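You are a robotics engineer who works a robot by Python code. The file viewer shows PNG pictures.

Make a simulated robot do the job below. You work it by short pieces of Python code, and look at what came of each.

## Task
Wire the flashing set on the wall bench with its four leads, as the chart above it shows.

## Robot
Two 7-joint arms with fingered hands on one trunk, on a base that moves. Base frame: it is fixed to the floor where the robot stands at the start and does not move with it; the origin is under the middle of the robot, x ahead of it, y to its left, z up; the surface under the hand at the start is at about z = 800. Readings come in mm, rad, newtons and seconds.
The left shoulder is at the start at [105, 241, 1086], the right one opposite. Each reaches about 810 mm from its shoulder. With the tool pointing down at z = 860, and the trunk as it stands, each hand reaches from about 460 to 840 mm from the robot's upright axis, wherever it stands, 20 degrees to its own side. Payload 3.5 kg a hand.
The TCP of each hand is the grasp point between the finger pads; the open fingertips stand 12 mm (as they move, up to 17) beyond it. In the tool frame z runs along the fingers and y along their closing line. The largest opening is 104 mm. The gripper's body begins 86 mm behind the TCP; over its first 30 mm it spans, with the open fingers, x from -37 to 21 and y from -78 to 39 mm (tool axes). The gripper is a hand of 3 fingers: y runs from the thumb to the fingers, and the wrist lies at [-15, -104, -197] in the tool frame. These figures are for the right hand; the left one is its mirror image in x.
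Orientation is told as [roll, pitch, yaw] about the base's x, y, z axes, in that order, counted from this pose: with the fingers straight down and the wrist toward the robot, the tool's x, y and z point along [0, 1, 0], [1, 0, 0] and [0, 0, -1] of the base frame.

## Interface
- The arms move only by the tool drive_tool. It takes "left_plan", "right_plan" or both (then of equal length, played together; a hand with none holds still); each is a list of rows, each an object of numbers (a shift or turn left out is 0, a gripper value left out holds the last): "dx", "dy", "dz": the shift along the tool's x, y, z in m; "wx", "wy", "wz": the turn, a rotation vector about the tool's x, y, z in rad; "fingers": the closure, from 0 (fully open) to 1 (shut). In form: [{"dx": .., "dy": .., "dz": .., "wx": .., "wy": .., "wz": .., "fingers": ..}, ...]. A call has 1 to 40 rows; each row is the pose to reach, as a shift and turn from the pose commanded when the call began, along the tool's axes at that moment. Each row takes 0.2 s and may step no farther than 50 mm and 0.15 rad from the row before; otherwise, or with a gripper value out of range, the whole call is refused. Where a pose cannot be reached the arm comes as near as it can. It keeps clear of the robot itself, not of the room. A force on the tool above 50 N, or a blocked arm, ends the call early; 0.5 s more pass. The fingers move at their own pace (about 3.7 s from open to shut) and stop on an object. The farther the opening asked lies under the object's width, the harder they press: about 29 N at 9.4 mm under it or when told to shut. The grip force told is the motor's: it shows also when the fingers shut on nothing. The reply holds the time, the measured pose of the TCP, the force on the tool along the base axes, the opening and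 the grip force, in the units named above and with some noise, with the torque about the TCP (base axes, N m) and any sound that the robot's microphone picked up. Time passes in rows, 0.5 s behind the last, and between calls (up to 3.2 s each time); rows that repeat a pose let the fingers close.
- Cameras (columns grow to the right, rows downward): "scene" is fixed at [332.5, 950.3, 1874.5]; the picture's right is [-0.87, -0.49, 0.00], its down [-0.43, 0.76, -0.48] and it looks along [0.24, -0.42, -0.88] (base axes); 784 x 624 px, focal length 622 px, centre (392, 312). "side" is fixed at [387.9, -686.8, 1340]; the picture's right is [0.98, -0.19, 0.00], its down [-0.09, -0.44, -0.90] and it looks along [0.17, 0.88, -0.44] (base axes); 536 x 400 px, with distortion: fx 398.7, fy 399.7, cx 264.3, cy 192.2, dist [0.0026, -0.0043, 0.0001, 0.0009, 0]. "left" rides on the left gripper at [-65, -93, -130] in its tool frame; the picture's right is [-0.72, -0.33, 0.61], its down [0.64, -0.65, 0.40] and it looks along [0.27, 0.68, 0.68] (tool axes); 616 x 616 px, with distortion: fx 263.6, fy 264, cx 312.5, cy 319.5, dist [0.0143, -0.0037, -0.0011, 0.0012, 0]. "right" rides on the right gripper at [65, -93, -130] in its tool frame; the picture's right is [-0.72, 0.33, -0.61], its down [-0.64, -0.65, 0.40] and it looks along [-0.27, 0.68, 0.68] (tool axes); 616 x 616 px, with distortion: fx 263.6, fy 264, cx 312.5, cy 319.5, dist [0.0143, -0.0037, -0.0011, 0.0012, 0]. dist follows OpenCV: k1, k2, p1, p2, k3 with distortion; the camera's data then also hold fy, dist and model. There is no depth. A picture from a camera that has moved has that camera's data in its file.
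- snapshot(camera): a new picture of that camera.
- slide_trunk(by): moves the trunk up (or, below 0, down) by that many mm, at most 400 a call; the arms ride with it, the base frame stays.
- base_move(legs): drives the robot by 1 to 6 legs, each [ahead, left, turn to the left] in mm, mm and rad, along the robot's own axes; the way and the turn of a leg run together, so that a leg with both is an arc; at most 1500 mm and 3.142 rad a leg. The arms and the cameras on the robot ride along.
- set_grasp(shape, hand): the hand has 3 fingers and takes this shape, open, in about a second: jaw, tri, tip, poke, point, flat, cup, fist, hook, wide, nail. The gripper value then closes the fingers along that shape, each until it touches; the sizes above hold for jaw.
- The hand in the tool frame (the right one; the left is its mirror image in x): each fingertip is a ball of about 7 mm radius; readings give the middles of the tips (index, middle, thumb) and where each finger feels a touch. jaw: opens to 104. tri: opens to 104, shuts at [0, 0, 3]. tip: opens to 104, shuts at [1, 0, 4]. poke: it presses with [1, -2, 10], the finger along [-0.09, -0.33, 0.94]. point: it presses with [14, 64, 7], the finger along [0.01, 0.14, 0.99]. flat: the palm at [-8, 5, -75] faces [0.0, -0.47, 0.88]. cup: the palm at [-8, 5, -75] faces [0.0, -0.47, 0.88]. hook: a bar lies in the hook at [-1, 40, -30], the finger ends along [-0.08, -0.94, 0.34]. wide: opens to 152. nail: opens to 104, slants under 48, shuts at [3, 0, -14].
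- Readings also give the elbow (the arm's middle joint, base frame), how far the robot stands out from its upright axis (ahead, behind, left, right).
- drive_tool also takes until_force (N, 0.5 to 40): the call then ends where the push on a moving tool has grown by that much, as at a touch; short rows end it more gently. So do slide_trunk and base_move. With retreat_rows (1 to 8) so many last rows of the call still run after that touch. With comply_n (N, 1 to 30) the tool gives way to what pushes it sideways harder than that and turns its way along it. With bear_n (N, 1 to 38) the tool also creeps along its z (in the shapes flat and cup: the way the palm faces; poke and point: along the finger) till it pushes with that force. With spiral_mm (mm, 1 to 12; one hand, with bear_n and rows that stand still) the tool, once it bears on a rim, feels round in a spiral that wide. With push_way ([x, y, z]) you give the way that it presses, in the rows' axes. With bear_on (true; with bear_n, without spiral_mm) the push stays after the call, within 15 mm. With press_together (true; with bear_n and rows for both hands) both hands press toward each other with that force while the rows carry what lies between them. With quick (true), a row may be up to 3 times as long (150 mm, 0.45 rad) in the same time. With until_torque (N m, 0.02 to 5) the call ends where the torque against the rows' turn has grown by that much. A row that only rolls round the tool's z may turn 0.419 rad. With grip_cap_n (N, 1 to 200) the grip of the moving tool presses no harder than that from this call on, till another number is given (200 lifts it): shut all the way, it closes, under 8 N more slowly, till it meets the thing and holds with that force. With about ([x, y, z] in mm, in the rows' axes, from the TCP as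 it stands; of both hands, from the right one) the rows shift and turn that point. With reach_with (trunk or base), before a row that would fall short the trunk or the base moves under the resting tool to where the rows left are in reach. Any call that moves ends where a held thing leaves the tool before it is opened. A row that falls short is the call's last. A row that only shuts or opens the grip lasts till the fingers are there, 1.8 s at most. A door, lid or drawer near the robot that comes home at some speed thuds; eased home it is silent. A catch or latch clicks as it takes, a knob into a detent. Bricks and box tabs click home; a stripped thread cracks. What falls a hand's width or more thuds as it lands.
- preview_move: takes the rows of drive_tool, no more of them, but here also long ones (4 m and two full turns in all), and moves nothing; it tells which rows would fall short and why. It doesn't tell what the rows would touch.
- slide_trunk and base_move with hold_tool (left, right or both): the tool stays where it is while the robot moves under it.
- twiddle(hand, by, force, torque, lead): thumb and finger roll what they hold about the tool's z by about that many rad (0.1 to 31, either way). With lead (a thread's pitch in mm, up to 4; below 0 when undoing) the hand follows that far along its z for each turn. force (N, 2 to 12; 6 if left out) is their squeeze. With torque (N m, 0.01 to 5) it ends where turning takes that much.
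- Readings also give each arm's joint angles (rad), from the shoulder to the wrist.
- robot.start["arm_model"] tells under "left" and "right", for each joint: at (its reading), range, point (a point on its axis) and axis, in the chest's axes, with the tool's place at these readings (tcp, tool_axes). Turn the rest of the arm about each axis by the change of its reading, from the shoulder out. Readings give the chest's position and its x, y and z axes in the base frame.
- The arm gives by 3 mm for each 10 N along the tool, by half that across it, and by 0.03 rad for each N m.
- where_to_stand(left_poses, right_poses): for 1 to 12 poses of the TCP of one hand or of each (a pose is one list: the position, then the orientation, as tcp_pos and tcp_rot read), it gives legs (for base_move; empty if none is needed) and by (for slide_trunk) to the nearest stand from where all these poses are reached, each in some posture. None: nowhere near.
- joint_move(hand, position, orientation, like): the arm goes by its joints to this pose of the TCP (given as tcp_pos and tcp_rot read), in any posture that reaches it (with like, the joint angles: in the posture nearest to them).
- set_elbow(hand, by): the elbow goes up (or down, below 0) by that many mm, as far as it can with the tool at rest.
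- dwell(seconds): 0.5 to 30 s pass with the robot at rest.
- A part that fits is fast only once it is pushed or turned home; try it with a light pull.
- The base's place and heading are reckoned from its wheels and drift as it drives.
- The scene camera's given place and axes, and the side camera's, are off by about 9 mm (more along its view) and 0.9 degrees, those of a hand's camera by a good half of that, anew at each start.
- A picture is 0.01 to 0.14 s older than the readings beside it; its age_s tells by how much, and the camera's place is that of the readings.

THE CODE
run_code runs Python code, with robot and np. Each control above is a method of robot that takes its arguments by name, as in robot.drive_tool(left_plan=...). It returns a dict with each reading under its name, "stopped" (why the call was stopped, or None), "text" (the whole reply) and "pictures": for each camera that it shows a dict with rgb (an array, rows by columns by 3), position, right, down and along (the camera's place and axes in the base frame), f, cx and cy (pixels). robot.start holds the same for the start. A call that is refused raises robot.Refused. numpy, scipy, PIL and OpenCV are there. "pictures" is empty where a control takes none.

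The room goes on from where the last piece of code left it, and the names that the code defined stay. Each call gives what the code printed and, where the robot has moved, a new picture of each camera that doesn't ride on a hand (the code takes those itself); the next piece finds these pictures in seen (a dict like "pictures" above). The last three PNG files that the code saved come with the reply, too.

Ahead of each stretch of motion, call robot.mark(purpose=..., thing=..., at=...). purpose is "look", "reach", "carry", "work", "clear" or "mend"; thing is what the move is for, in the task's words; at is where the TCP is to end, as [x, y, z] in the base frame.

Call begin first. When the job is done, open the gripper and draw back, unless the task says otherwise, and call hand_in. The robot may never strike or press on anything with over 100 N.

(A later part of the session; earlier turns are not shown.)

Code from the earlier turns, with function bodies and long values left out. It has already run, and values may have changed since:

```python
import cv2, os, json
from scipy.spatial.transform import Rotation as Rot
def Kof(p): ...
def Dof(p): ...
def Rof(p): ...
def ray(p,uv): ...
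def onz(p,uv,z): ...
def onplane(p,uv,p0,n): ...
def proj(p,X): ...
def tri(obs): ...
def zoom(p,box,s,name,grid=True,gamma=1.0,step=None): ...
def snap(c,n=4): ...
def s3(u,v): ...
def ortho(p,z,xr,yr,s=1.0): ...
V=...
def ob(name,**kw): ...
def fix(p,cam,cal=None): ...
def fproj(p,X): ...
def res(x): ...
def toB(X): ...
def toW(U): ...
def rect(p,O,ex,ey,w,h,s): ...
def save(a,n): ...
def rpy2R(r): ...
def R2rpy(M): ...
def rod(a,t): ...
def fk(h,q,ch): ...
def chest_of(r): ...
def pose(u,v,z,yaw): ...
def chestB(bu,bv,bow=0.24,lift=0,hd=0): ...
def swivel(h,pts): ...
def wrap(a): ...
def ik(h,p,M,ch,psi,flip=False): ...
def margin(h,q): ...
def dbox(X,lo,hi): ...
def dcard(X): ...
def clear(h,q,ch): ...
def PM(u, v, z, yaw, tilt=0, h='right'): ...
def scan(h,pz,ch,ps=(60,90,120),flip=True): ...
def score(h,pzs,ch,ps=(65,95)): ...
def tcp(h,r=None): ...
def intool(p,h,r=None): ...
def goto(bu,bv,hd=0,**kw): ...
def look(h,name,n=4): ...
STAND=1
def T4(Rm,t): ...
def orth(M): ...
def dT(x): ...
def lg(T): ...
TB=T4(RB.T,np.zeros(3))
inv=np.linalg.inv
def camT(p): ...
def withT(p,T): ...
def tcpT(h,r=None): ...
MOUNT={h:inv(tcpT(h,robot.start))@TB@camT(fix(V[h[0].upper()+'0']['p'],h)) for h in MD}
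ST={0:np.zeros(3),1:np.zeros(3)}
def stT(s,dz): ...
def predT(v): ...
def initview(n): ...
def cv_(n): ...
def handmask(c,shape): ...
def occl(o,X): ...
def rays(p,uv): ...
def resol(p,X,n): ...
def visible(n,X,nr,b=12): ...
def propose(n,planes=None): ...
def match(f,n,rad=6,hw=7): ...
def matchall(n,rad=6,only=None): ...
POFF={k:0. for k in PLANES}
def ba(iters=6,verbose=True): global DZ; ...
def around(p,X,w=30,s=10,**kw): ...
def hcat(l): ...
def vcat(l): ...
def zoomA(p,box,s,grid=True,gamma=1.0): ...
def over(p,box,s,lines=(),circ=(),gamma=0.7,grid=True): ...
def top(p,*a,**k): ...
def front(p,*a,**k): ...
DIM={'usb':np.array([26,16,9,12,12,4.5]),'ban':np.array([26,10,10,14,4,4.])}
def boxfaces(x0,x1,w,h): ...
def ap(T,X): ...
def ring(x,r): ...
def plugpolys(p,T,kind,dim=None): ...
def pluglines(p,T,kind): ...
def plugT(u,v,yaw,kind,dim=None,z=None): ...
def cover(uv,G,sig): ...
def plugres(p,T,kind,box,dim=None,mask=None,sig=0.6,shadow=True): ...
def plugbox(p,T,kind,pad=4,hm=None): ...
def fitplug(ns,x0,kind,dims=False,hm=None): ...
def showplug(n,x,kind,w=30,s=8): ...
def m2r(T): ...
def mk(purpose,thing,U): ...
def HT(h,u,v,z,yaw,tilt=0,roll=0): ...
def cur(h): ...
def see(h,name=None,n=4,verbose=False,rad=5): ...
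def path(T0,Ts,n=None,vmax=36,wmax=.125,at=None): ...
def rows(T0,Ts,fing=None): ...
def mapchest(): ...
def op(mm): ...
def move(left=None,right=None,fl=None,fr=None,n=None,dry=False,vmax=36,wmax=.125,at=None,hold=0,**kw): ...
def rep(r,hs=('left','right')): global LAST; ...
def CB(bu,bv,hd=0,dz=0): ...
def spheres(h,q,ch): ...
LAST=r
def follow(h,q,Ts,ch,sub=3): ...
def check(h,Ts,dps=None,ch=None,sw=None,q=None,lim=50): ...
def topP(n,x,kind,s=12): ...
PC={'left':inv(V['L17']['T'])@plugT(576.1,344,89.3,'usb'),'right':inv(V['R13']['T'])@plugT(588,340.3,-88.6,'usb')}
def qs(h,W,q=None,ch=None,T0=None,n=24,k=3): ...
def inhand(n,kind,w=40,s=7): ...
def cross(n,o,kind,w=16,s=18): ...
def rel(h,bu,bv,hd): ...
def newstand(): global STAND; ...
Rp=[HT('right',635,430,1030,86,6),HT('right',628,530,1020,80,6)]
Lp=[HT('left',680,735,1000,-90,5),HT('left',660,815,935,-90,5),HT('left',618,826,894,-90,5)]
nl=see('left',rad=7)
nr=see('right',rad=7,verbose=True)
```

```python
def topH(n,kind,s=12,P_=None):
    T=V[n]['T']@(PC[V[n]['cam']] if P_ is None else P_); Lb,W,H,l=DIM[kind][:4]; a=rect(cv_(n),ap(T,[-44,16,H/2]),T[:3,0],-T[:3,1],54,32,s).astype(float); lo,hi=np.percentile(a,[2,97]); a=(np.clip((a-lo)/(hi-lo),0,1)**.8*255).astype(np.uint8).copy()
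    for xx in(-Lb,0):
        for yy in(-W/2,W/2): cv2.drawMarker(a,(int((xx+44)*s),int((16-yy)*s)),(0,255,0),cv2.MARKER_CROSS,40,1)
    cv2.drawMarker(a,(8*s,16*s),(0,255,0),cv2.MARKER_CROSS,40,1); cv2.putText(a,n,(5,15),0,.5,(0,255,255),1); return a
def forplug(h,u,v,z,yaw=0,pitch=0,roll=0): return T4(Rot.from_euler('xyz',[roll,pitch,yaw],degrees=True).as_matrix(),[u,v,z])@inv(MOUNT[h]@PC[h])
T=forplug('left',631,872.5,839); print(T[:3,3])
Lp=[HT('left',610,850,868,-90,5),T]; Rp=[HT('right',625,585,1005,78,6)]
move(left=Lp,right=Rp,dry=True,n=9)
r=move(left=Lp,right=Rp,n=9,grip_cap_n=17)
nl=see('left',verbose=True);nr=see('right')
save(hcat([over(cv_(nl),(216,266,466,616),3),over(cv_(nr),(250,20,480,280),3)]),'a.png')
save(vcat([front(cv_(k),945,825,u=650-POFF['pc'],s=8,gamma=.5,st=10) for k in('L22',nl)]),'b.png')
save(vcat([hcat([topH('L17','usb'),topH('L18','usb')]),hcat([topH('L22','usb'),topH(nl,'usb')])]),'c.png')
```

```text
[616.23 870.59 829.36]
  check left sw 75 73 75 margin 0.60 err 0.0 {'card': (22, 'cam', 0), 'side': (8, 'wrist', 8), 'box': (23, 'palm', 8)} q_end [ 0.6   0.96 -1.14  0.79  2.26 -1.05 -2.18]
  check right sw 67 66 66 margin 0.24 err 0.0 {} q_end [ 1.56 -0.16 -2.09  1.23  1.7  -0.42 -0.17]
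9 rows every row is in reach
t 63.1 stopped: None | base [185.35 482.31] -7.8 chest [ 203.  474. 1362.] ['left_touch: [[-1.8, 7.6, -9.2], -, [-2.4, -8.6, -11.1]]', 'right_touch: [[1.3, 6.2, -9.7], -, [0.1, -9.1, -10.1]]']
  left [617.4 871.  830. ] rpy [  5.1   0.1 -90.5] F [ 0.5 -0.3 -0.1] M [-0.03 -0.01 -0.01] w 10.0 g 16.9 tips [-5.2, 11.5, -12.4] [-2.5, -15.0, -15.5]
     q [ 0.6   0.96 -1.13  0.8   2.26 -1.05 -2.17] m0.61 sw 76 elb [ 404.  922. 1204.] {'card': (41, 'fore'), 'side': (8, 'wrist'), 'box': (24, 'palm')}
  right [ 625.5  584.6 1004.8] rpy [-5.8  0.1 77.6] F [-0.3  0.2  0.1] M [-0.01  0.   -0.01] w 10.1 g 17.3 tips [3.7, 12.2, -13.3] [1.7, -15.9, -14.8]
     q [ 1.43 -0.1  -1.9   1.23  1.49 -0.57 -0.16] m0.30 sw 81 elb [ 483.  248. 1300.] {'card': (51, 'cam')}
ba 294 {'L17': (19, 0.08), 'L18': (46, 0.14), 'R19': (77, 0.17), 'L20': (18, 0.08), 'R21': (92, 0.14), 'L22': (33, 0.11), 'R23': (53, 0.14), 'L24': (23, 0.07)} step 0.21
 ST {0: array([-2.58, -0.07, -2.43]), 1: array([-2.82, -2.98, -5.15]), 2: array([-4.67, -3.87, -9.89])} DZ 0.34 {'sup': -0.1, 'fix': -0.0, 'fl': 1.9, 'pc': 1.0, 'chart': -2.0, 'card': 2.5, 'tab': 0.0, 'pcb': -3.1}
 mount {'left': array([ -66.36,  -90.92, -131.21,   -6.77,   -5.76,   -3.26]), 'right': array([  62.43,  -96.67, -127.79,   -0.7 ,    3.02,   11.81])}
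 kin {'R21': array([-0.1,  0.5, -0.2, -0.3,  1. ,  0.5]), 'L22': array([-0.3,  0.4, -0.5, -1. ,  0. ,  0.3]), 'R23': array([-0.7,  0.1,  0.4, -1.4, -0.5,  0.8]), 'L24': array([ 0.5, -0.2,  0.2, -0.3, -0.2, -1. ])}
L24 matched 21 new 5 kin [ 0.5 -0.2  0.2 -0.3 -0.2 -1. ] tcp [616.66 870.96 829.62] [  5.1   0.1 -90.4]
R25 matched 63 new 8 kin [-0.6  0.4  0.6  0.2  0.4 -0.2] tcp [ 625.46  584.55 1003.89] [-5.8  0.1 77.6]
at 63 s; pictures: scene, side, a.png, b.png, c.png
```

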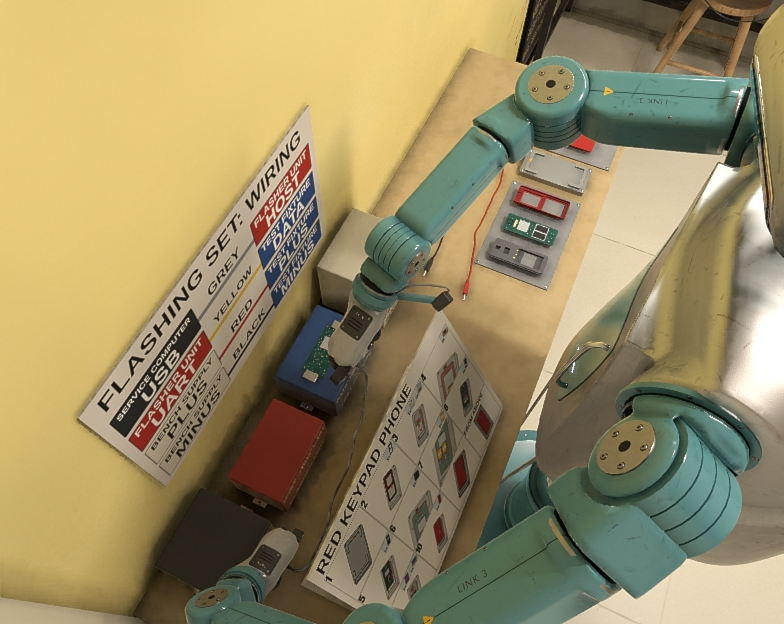

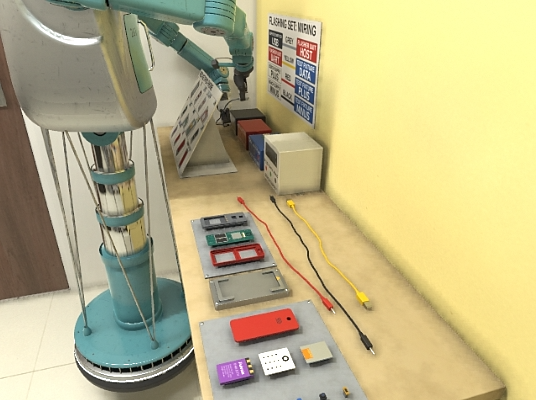

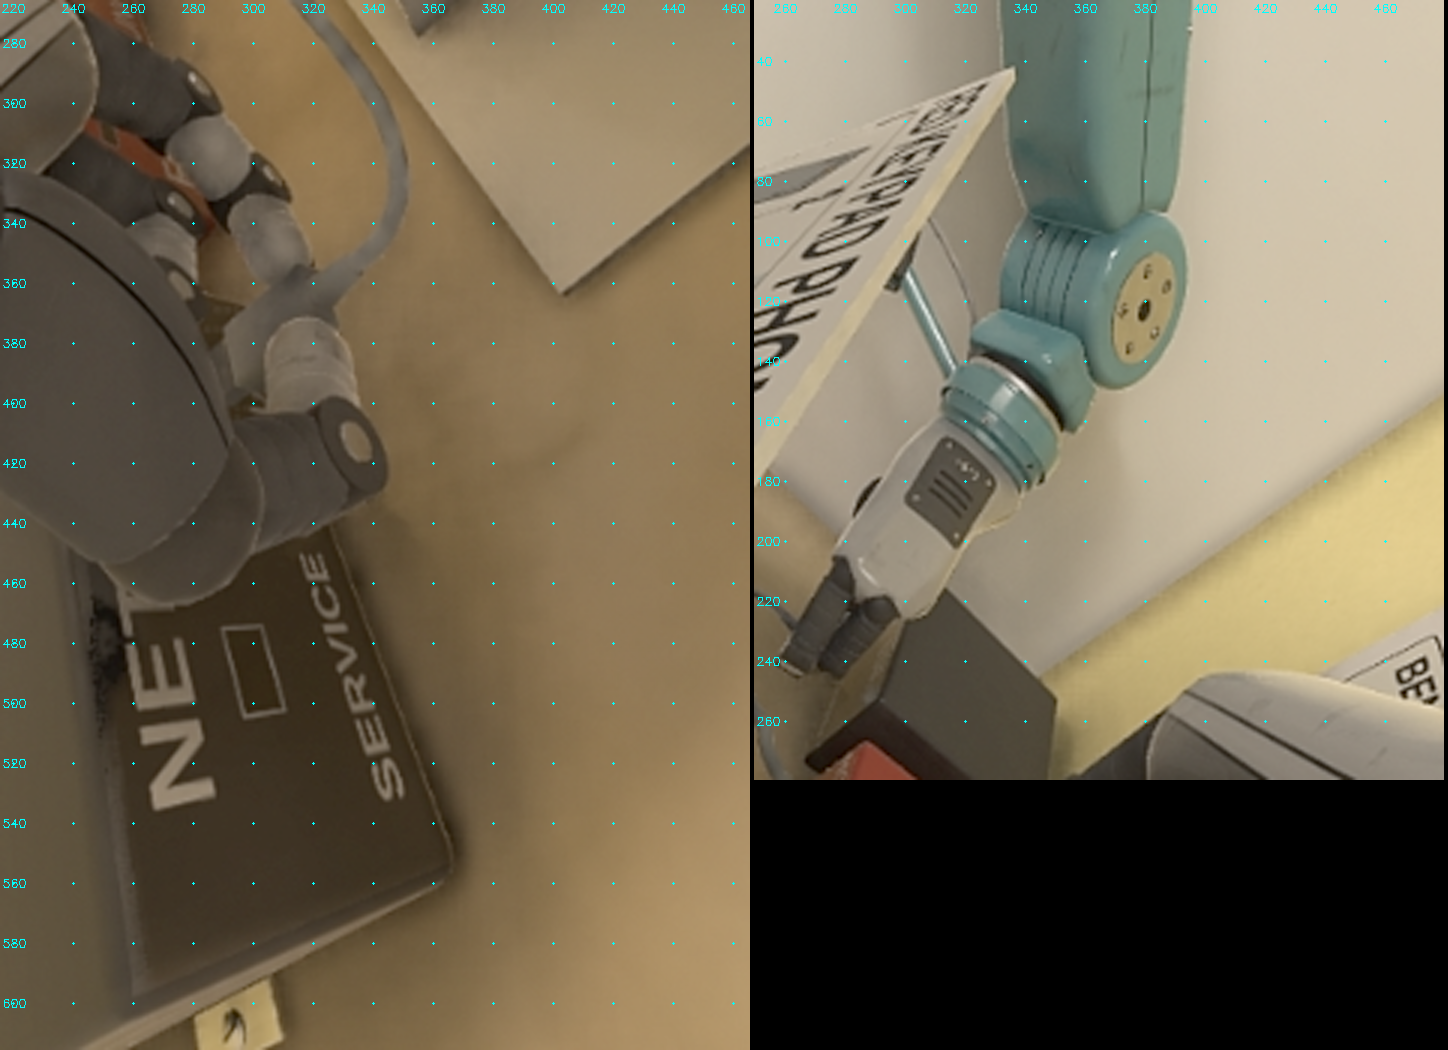

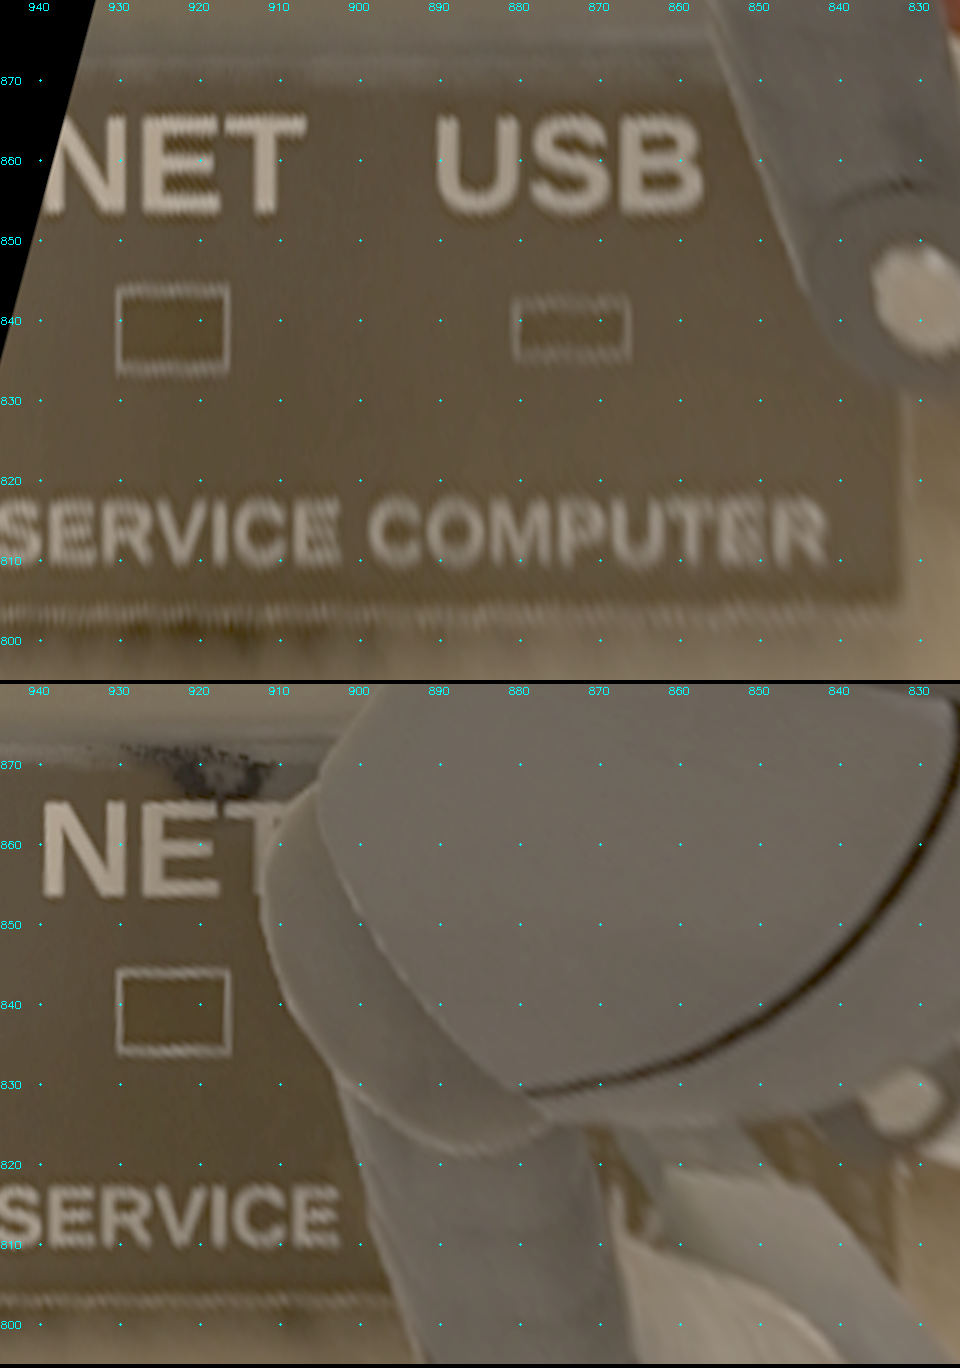

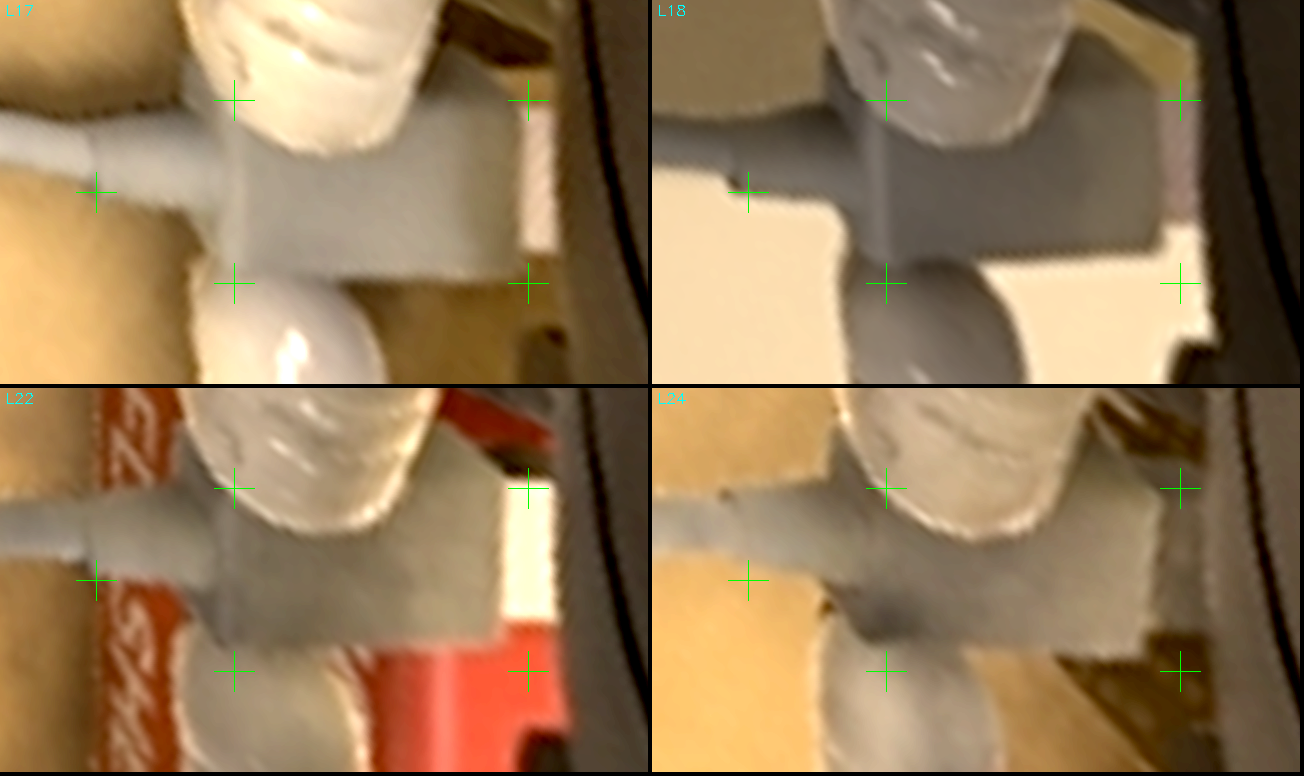

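```python
Rp=[HT('right',655,590,985,82,-10)]
move(right=Rp,dry=True)
r=move(left=cur('left'),right=Rp,n=5,grip_cap_n=10)
nl=see('left',n=8);nr=see('right',n=8)
save(hcat([cross(nr,nl,'usb'),around(cv_(nr),ap(V[nl]['T']@PC['left'],[-6,0,0]),16,18,gamma=.5)]),'a.png')
save(vcat([hcat([topH('L17','usb'),topH(nl,'usb')]),hcat([topH('R13','usb'),topH(nr,'usb')])]),'c.png')
```

```text
check right sw 86 96 102 margin 0.04 err 9.7 {} q_end [ 1.23 -0.36 -1.57  0.42  1.95 -1.   -0.97]
3 rows right hand would fall short: row 3 (row 3: joint 2 at its end (1 is at the shoulder); short by 3.0 mm and 0.017 rad; the last pose is in reach with the trunk moved by -150.0 mm; with reach_with the robot looks for a place from which the rows are in reach)
t 64.6 stopped: None | base [185.35 482.31] -7.8 chest [ 203.  472. 1363.] ['left_touch: [[-2.4, 6.4, -10.3], -, [-3.0, -9.9, -13.3]]', 'right_touch: [[1.2, 6.7, -10.6], -, [1.0, -9.1, -10.7]]', 'right hand out of reach, approached as far as the arm can: row 5 (row 5: joint 2 at its end (1 is at the shoulder); short by 4.0 mm and 0.017 rad)']
  left [617.2 870.6 829.7] rpy [  5.1   0.2 -90.5] F [ 0.6 -0.5 -0.6] M [-0.03 -0.01  0.  ] w 10.1 g 9.9 tips [-4.2, 11.5, -13.2] [-4.0, -14.5, -13.8]
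     q [ 0.6   0.96 -1.13  0.79  2.25 -1.05 -2.17] m0.61 sw 76 elb [ 404.  920. 1204.] {'card': (39, 'fore'), 'side': (9, 'wrist'), 'box': (23, 'palm')}
  right [651.2 590.3 988.5] rpy [ 8.6  0.1 81.7] F [0.4 0.1 0. ] M [-0.02 -0.01  0.01] w 10.4 g 10.0 tips [3.2, 12.4, -12.3] [2.8, -14.8, -15.2]
     q [ 1.22 -0.41 -1.51  0.34  1.89 -1.   -1.  ] m-0.01 sw 106 elb [ 451.  342. 1263.] {}
L26 matched 27 new 0 kin [ 0.4  0.2 -0.1  0.6  0.1 -0.5] tcp [616.68 870.86 829.5 ] [  5.    0.2 -90.5]
R27 matched 20 new 1 kin [ 0.1  0.4  0.2 -0.5 -0.1  0. ] tcp [651.67 590.03 987.23] [ 8.6  0.1 81.7]
at 65 s; pictures: scene, side, a.png, c.png
```

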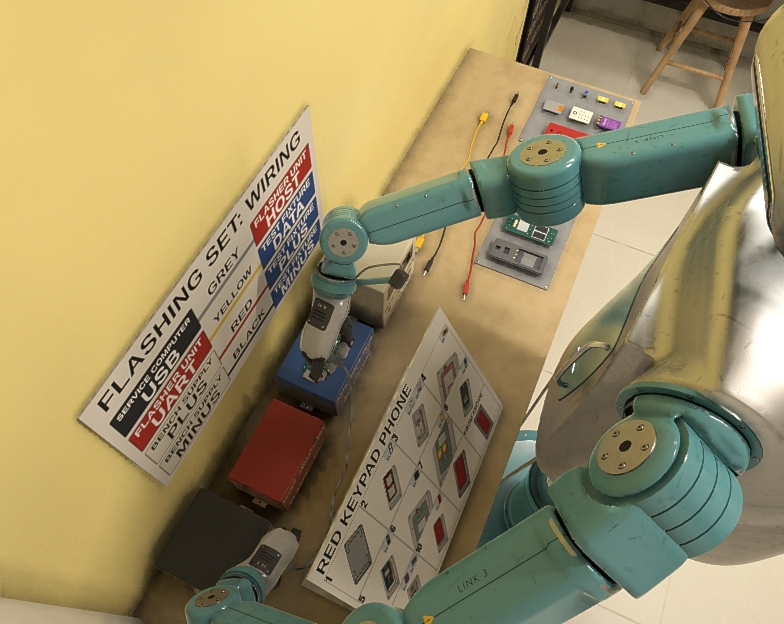

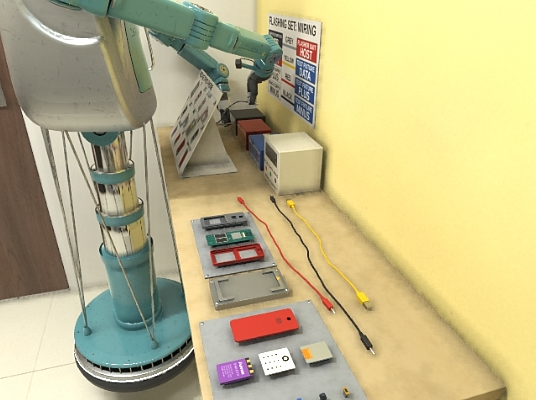

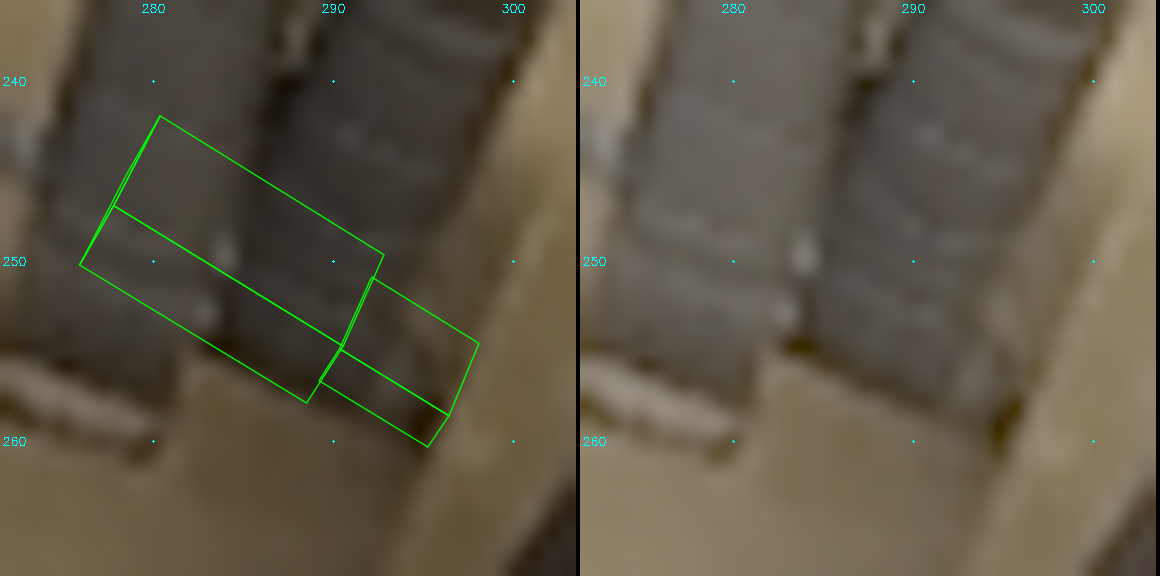

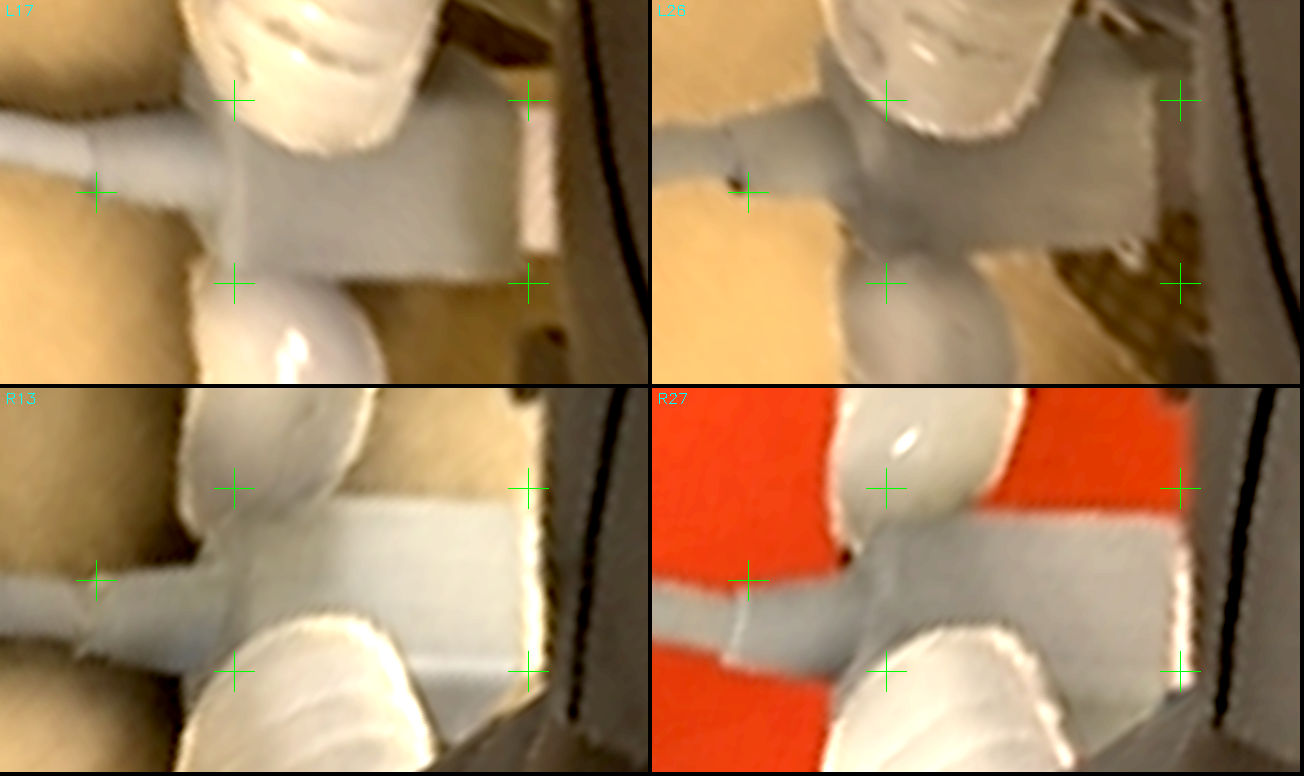

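```python
def adj(dx=0,dy=0,dz=0,yaw=0,pitch=0,roll=0,c=-20):
    return T4(np.eye(3),[c+dx,dy,dz])@T4(Rot.from_euler('xyz',[roll,pitch,yaw],degrees=True).as_matrix(),[0,0,0])@T4(np.eye(3),[-c,0,0])
PC0={h:PC[h].copy() for h in PC}
_move=move
def move(left=None,right=None,dry=False,minc=4,**kw):
    if not dry:
        ch=mapchest()
        for h,t in(('left',left),('right',right)):
            if t is None: continue
            for q,e in follow(h,LAST[h+'_joint angles'],path(cur(h),t if isinstance(t,list) else [t],at=kw.get('at')),ch):
                c={k:v for k,v in clear(h,q,ch).items() if v[0]<minc and not(k in('box','sup') and v[1] in('fing','thumb','palm') and v[0]>-8)}
                if e>3 or c: raise RuntimeError(f'guard {h} {q} {e} {c}')
    return _move(left,right,dry=dry,**kw)
def plugnow(h): return cur(h)@MOUNT[h]@PC[h]
def pp(h,kind):
    T=plugnow(h); print('  shoulder',T[:3,3],'tip',ap(T,[DIM[kind][3],0,0]),'rpy',Rot.from_matrix(T[:3,:3]).as_euler('xyz',degrees=True).round(1))
PC['left']=PC0['left']@adj(-1,0.6,-1,2.5,2.3)
mk('work','grey plug into USB of the service computer',forplug('left',649,873.5,839)[:3,3])
move(left=forplug('left',633.5,873.5,839),n=3)
r=move(left=forplug('left',645,873.5,839),n=12,until_force=2.0)
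nl=see('left'); pp('left','usb'); save(hcat([topH('L26','usb'),topH(nl,'usb')]),'c.png')
```

```text
t 65.7 stopped: None | base [185.35 482.31] -7.8 chest [ 203.  472. 1362.] ['left_touch: [[-1.9, 6.5, -10.3], -, [-2.9, -10.0, -13.2]]', 'right_touch: [[1.3, 6.9, -10.7], -, [0.8, -9.0, -9.9]]']
  left [619.9 870.  829.7] rpy [  7.   -0.2 -92.7] F [ 0.5  0.4 -0.5] M [0.02 0.02 0.  ] w 10.1 g 9.8 tips [-4.2, 11.5, -13.2] [-4.0, -14.5, -13.8]
     q [ 0.6   0.95 -1.12  0.77  2.26 -1.07 -2.24] m0.60 sw 77 elb [ 406.  918. 1202.] {'card': (40, 'fore'), 'side': (7, 'wrist'), 'box': (22, 'thumb')}
t 68.0 stopped: stopped in row 9 (left hand): the force on the tool changed by as much as was asked; the commanded pose now lies on the row's line, as far along as the tool got | base [185.35 482.31] -7.8 chest [ 203.  472. 1362.] ['left_touch: [[-1.7, 5.3, -10.6], -, [-2.9, -10.6, -12.0]]', 'right_touch: [[0.7, 6.9, -11.3], -, [0.7, -8.6, -10.9]]', "stopped in row 9 (left hand): the force on the tool changed by as much as was asked; the commanded pose now lies on the row's line, as far along as the tool got"]
  left [627.7 871.  829.8] rpy [  7.6   0.1 -92.6] F [-0.3 -0.1 -0.2] M [ 0.    0.01 -0.01] w 10.3 g 10.2 tips [-4.2, 11.5, -13.2] [-4.0, -14.5, -13.8]
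     q [ 0.62  0.93 -1.11  0.73  2.25 -1.08 -2.25] m0.61 sw 78 elb [ 410.  913. 1200.] {'card': (38, 'fore'), 'side': (7, 'wrist'), 'box': (15, 'thumb')}
L28 matched 25 new 0 kin [ 0.7  0.3 -0.   0.1  0.1 -0.5] tcp [627.44 871.38 829.13] [  7.5   0.  -92.6]
  shoulder [640.64 874.21 838.55] tip [652.64 874.26 838.61] rpy [-0.  -0.3  0.2]
at 68 s; pictures: scene, side, c.png
```

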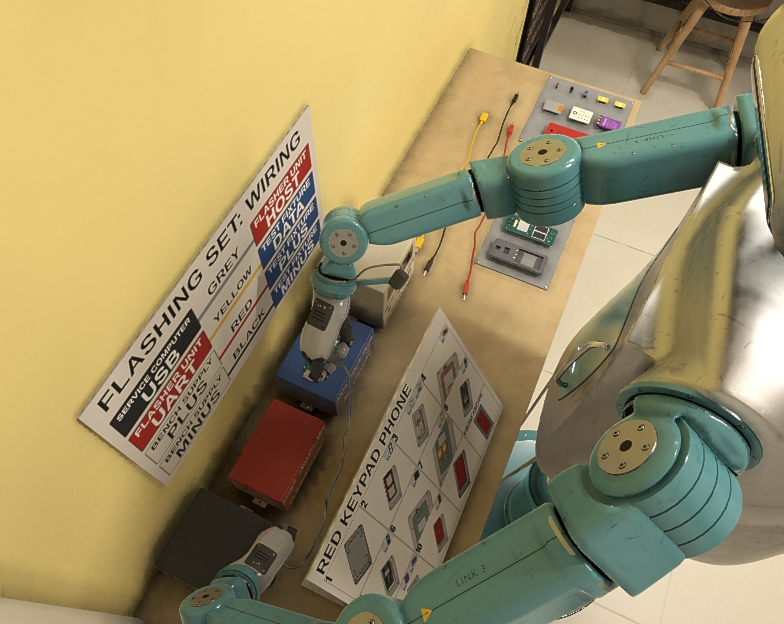

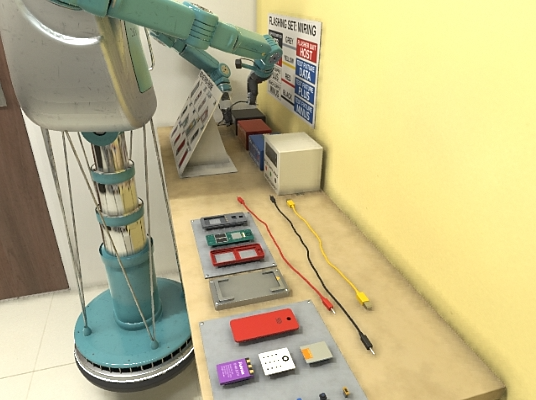

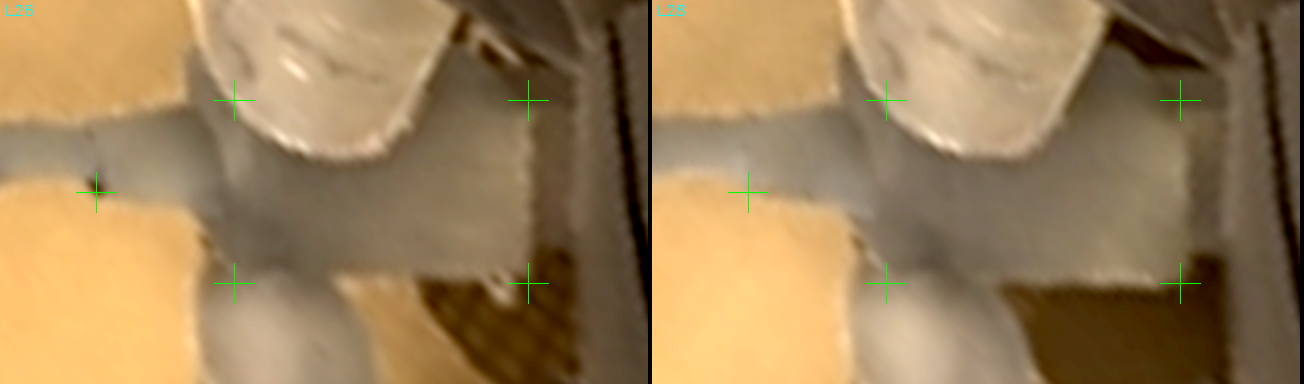

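```python
r=move(left=[forplug('left',642,873.5,839.2),forplug('left',651,873.5,839.2)],n=9,until_force=5.0)
nl=see('left'); nr=see('right'); pp('left','usb'); save(vcat([hcat([topH('L28','usb'),topH(nl,'usb')]),hcat([cross(nr,nl,'usb',24,10),over(cv_(nl),(240,300,360,420),4)])]),'c.png'); print(LAST['left_fingertips'])
```

```text
t 70.3 stopped: stopped in row 7 (left hand): the force on the tool changed by as much as was asked; the commanded pose now lies on the row's line, as far along as the tool got | base [185.45 482.31] -7.8 chest [ 203.  472. 1362.] ['left_touch: [[-2.3, 7.1, -11.0], -, [-1.2, -9.2, -11.1]]', 'right_touch: [[0.8, 6.2, -10.2], -, [0.7, -9.0, -11.2]]', "stopped in row 7 (left hand): the force on the tool changed by as much as was asked; the commanded pose now lies on the row's line, as far along as the tool got"]
  left [629.3 870.8 829.5] rpy [  7.1   0.2 -92.9] F [-1.8  1.7  0.6] M [-0.03 -0.01  0.03] w 10.7 g 10.2 tips [-4.3, 11.9, -13.3] [-4.0, -15.6, -16.3]
     q [ 0.63  0.92 -1.11  0.71  2.23 -1.1  -2.24] m0.63 sw 79 elb [ 414.  910. 1199.] {'card': (36, 'fore'), 'side': (9, 'wrist'), 'box': (13, 'thumb')}
L29 matched 23 new 0 kin [-0.   0.2  0.3 -0.1 -0.1 -0. ] tcp [629.52 870.64 829.22] [  7.1   0.2 -92.8]
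R30 matched 20 new 1 kin [ 0.2  0.2  0.3 -0.4  0.7  0.2] tcp [651.81 590.18 986.52] [ 8.5  0.2 81.7]
  shoulder [642.69 873.38 839.02] tip [654.69 873.36 838.99] rpy [ 0.1  0.1 -0.1]
[[-4.3, 11.9, -13.3], [8.9, -1.7, -58.4], [-4.0, -15.6, -16.3]]
at 71 s; pictures: scene, side, c.png
```

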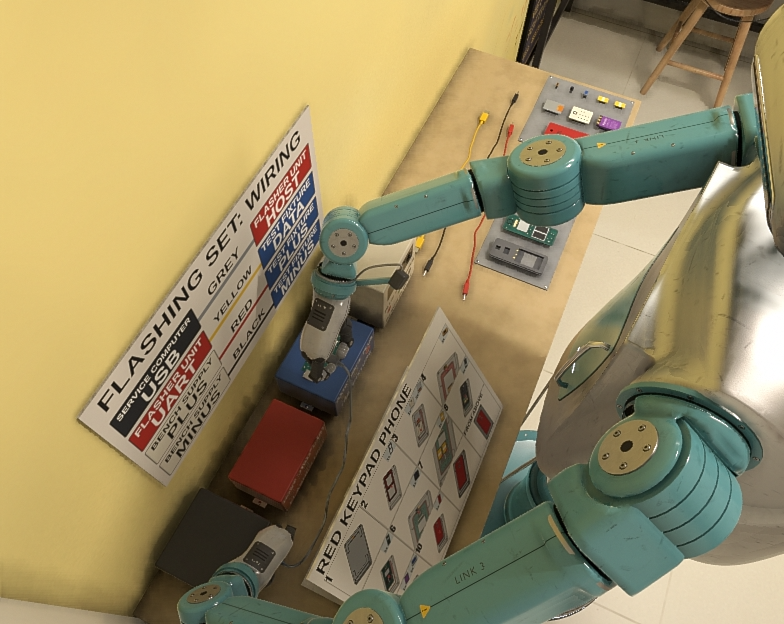

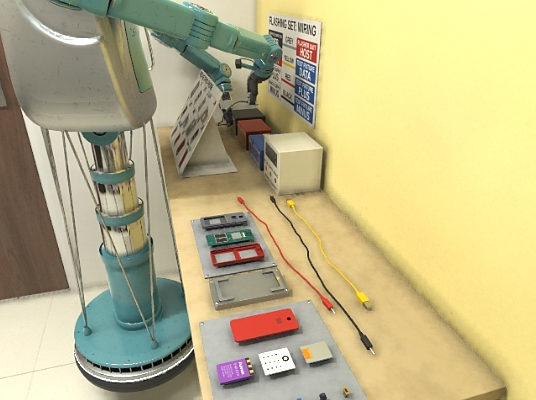

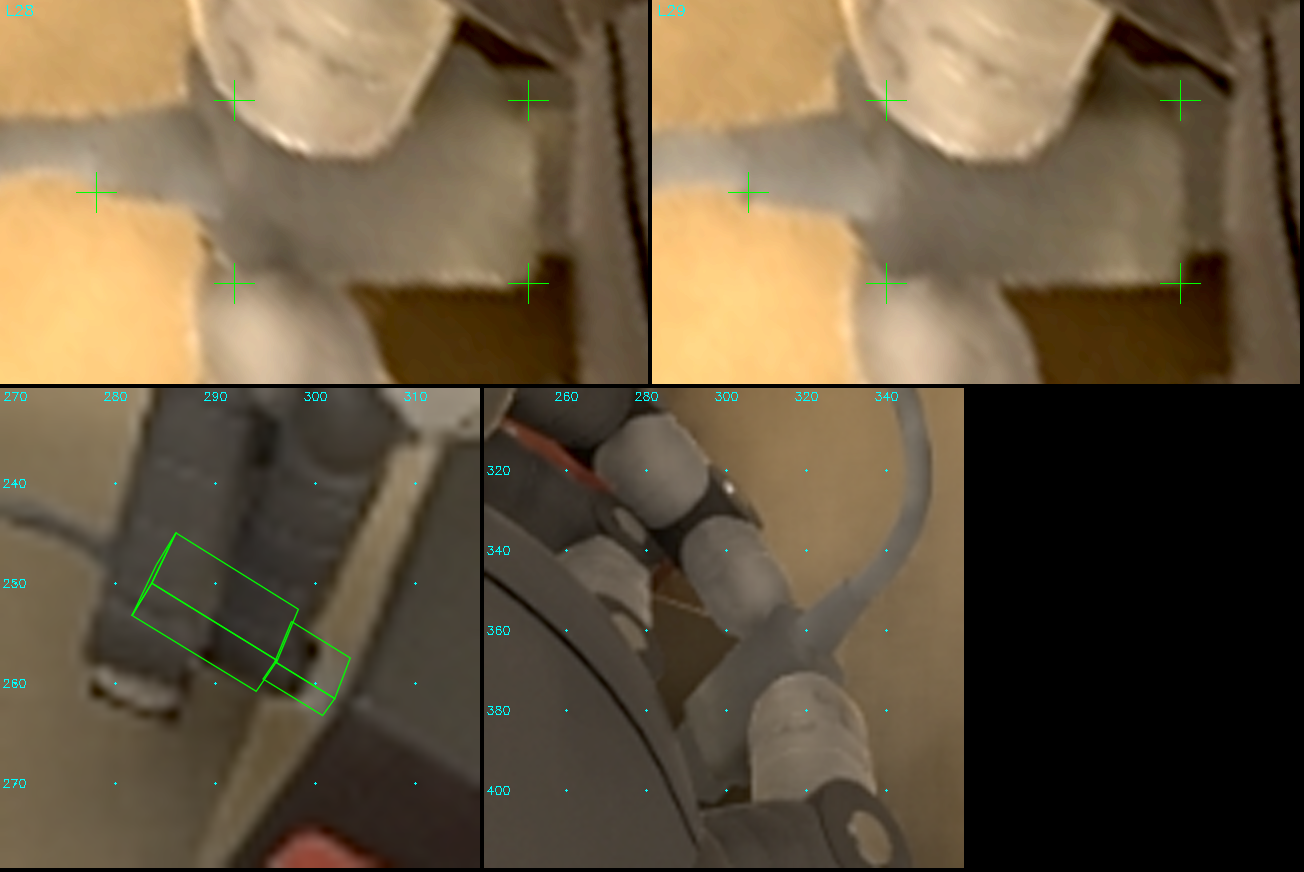

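```python
r=move(left=[forplug('left',644,873.9,839.1),forplug('left',653,873.9,839.1)],n=9,until_force=9.0)
nl=see('left'); nr=see('right'); pp('left','usb'); save(vcat([hcat([topH('L29','usb'),topH(nl,'usb')]),hcat([cross(nr,nl,'usb',24,10),over(cv_(nl),(240,300,360,420),4)])]),'c.png'); print(LAST['left_fingertips'])
```

```text
t 72.7 stopped: None | base [185.35 482.31] -7.8 chest [ 201.  472. 1361.] ['left_touch: [[-3.9, 6.7, -10.6], [18.6, 24.2, -29.8], [-2.6, -8.6, -10.6]]', 'right_touch: [[0.8, 7.6, -9.9], -, [0.7, -9.0, -11.0]]']
  left [636.1 870.3 828.3] rpy [  7.    0.1 -93.1] F [-7.7  1.   0.5] M [-0.02 -0.05  0.06] w 10.7 g 10.4 tips [-4.3, 11.9, -13.3] [-4.0, -15.6, -16.3]
     q [ 0.66  0.87 -1.11  0.63  2.22 -1.13 -2.26] m0.60 sw 81 elb [ 421.  900. 1195.] {'card': (32, 'fore'), 'side': (9, 'wrist'), 'box': (7, 'thumb')}
L31 matched 21 new 0 kin [ 0.1 -0.4 -0.  -0.9  0.3 -1.8] tcp [635.67 870.27 828.21] [  6.9   0.1 -93. ]
R32 matched 22 new 1 kin [0.5 0.3 0.3 0.2 0.7 0.5] tcp [651.03 590.05 986.25] [ 8.4  0.2 81.6]
  shoulder [648.79 872.99 838.46] tip [660.79 872.95 838.38] rpy [ 0.   0.4 -0.2]
[[-4.3, 11.9, -13.3], [8.9, -1.7, -58.4], [-4.0, -15.6, -16.3]]
at 73 s; pictures: scene, side, c.png
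```

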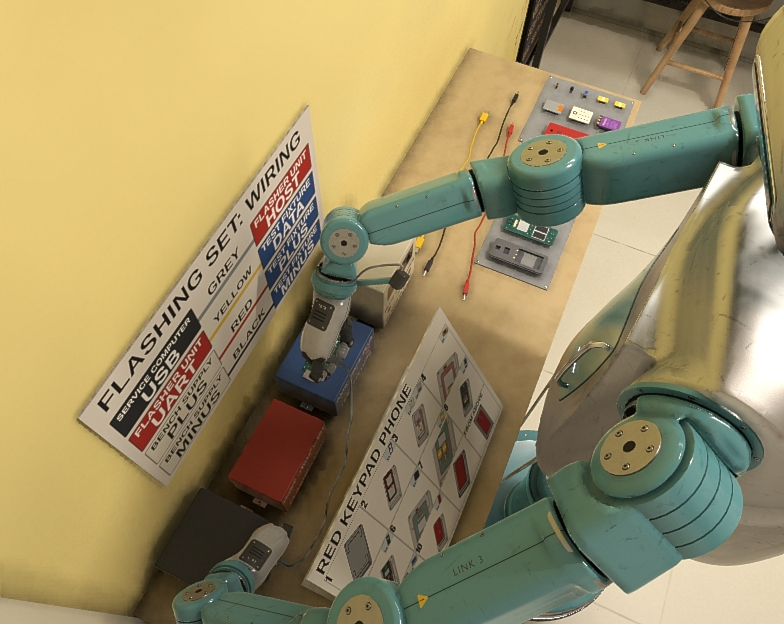

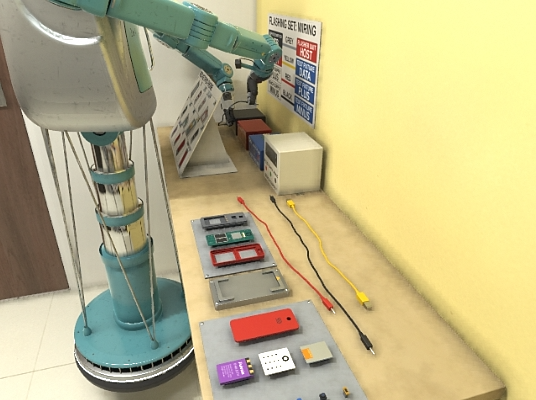

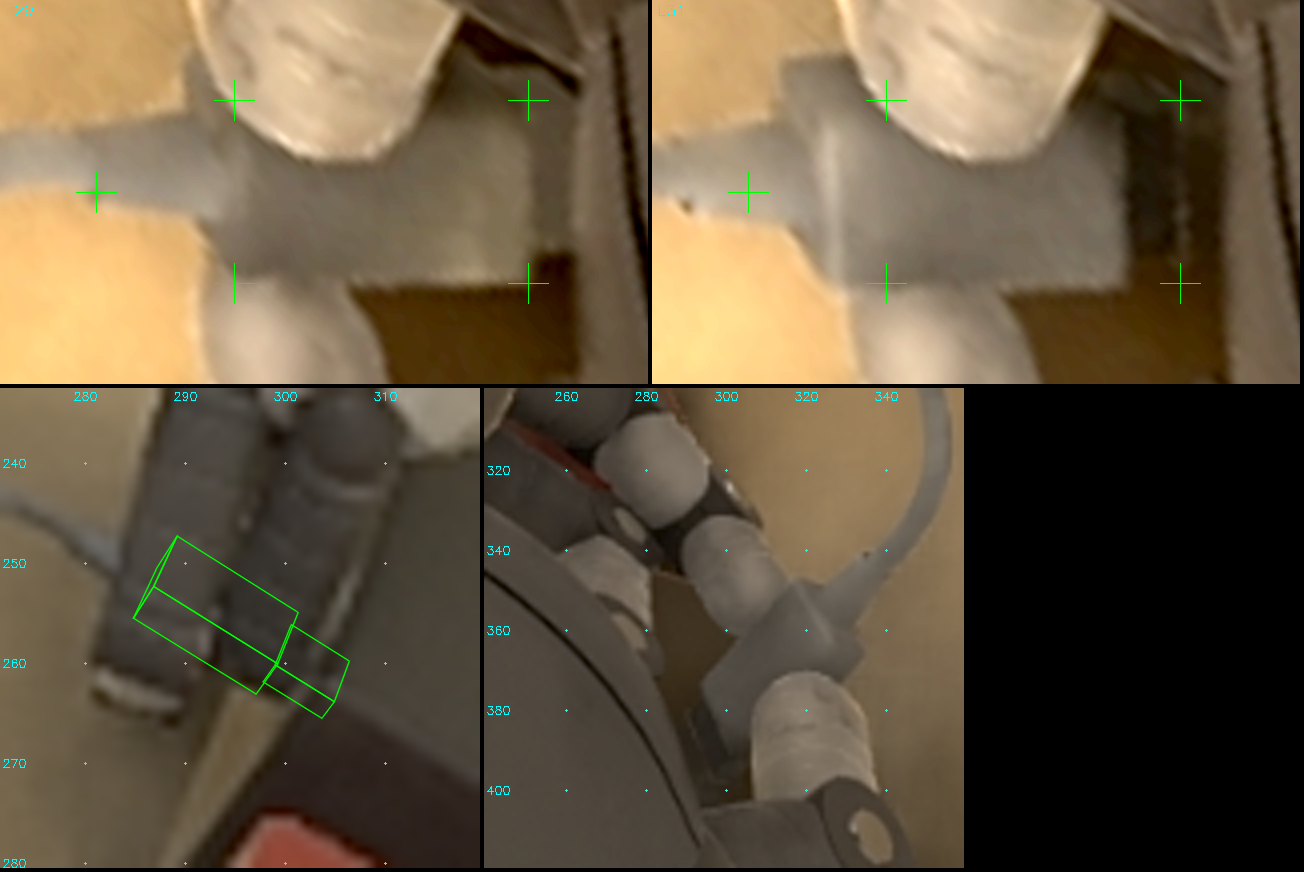

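```python
def shift(T,du=0,dv=0,dz=0): T=T.copy(); T[:3,3]+=[du,dv,dz]; return T
def seq(h,steps,**kw):
    # steps: (du,dv,dz,fingers) in the bench axes from the commanded pose
    T0=cur(h); pl=[]
    for s in steps:
        d=rows(T0,[shift(T0,*s[:3])])[0]
        if len(s)>3: d['fingers']=float(s[3])
        pl.append(d)
    r=robot.drive_tool(**{h+'_plan':pl},**kw); rep(r,[h]); return r
SOCK={'USB':np.array([649,873.5,839.])}
def topS(n,sock,kind,s=12):
    return topH(n,kind,s,P_=inv(V[n]['T'])@T4(np.eye(3),SOCK[sock]))
Tc=forplug('left',653,873.9,839.1); print(Tc[:3,3],ap(Tc,[-3,-1,-14]))
du=(619.8-9.5)-ap(Tc,[-3,-1,-14])[0]; print(du)
o=op(20)
seq('left',[(-3,0,0,o),(-3.5,0,0,o),(-3.5,0,0,o),(-4,0,0,o),(-10,0,0,o),(du+6,0,0,o),(du,0,0,o),(du,0,0,o)])
nl=see('left'); save(hcat([topS('L31','USB','usb'),topS(nl,'USB','usb')]),'c.png'); save(over(cv_(nl),(240,300,370,440),5),'a.png')
```

```text
[639.94 871.14 828.77] [635.25 872.36 842.28]
-24.95270669515071
t 74.4 stopped: None | base [185.35 482.31] -7.8 chest [ 202.  473. 1360.] ['right_touch: [[1.6, 6.8, -9.9], -, [1.3, -8.7, -10.6]]']
  left [614.4 869.9 828.1] rpy [  7.1   0.2 -92.9] F [ 0.2 -0.3  0. ] M [ 0.04 -0.03  0.02] w 19.1 g 0.0 tips [-2.6, 17.2, -12.6] [-3.1, -17.3, -14.1]
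     q [ 0.56  0.98 -1.09  0.83  2.24 -1.04 -2.21] m0.63 sw 77 elb [ 398.  925. 1202.] {'card': (39, 'fore'), 'side': (8, 'wrist'), 'box': (27, 'palm')}
L33 matched 27 new 1 kin [-0.9  0.4  0.6 -0.5 -0.8  1. ] tcp [615.74 869.4  828.48] [  7.1   0.2 -92.9]
at 74 s; pictures: scene, side, c.png, a.png
```

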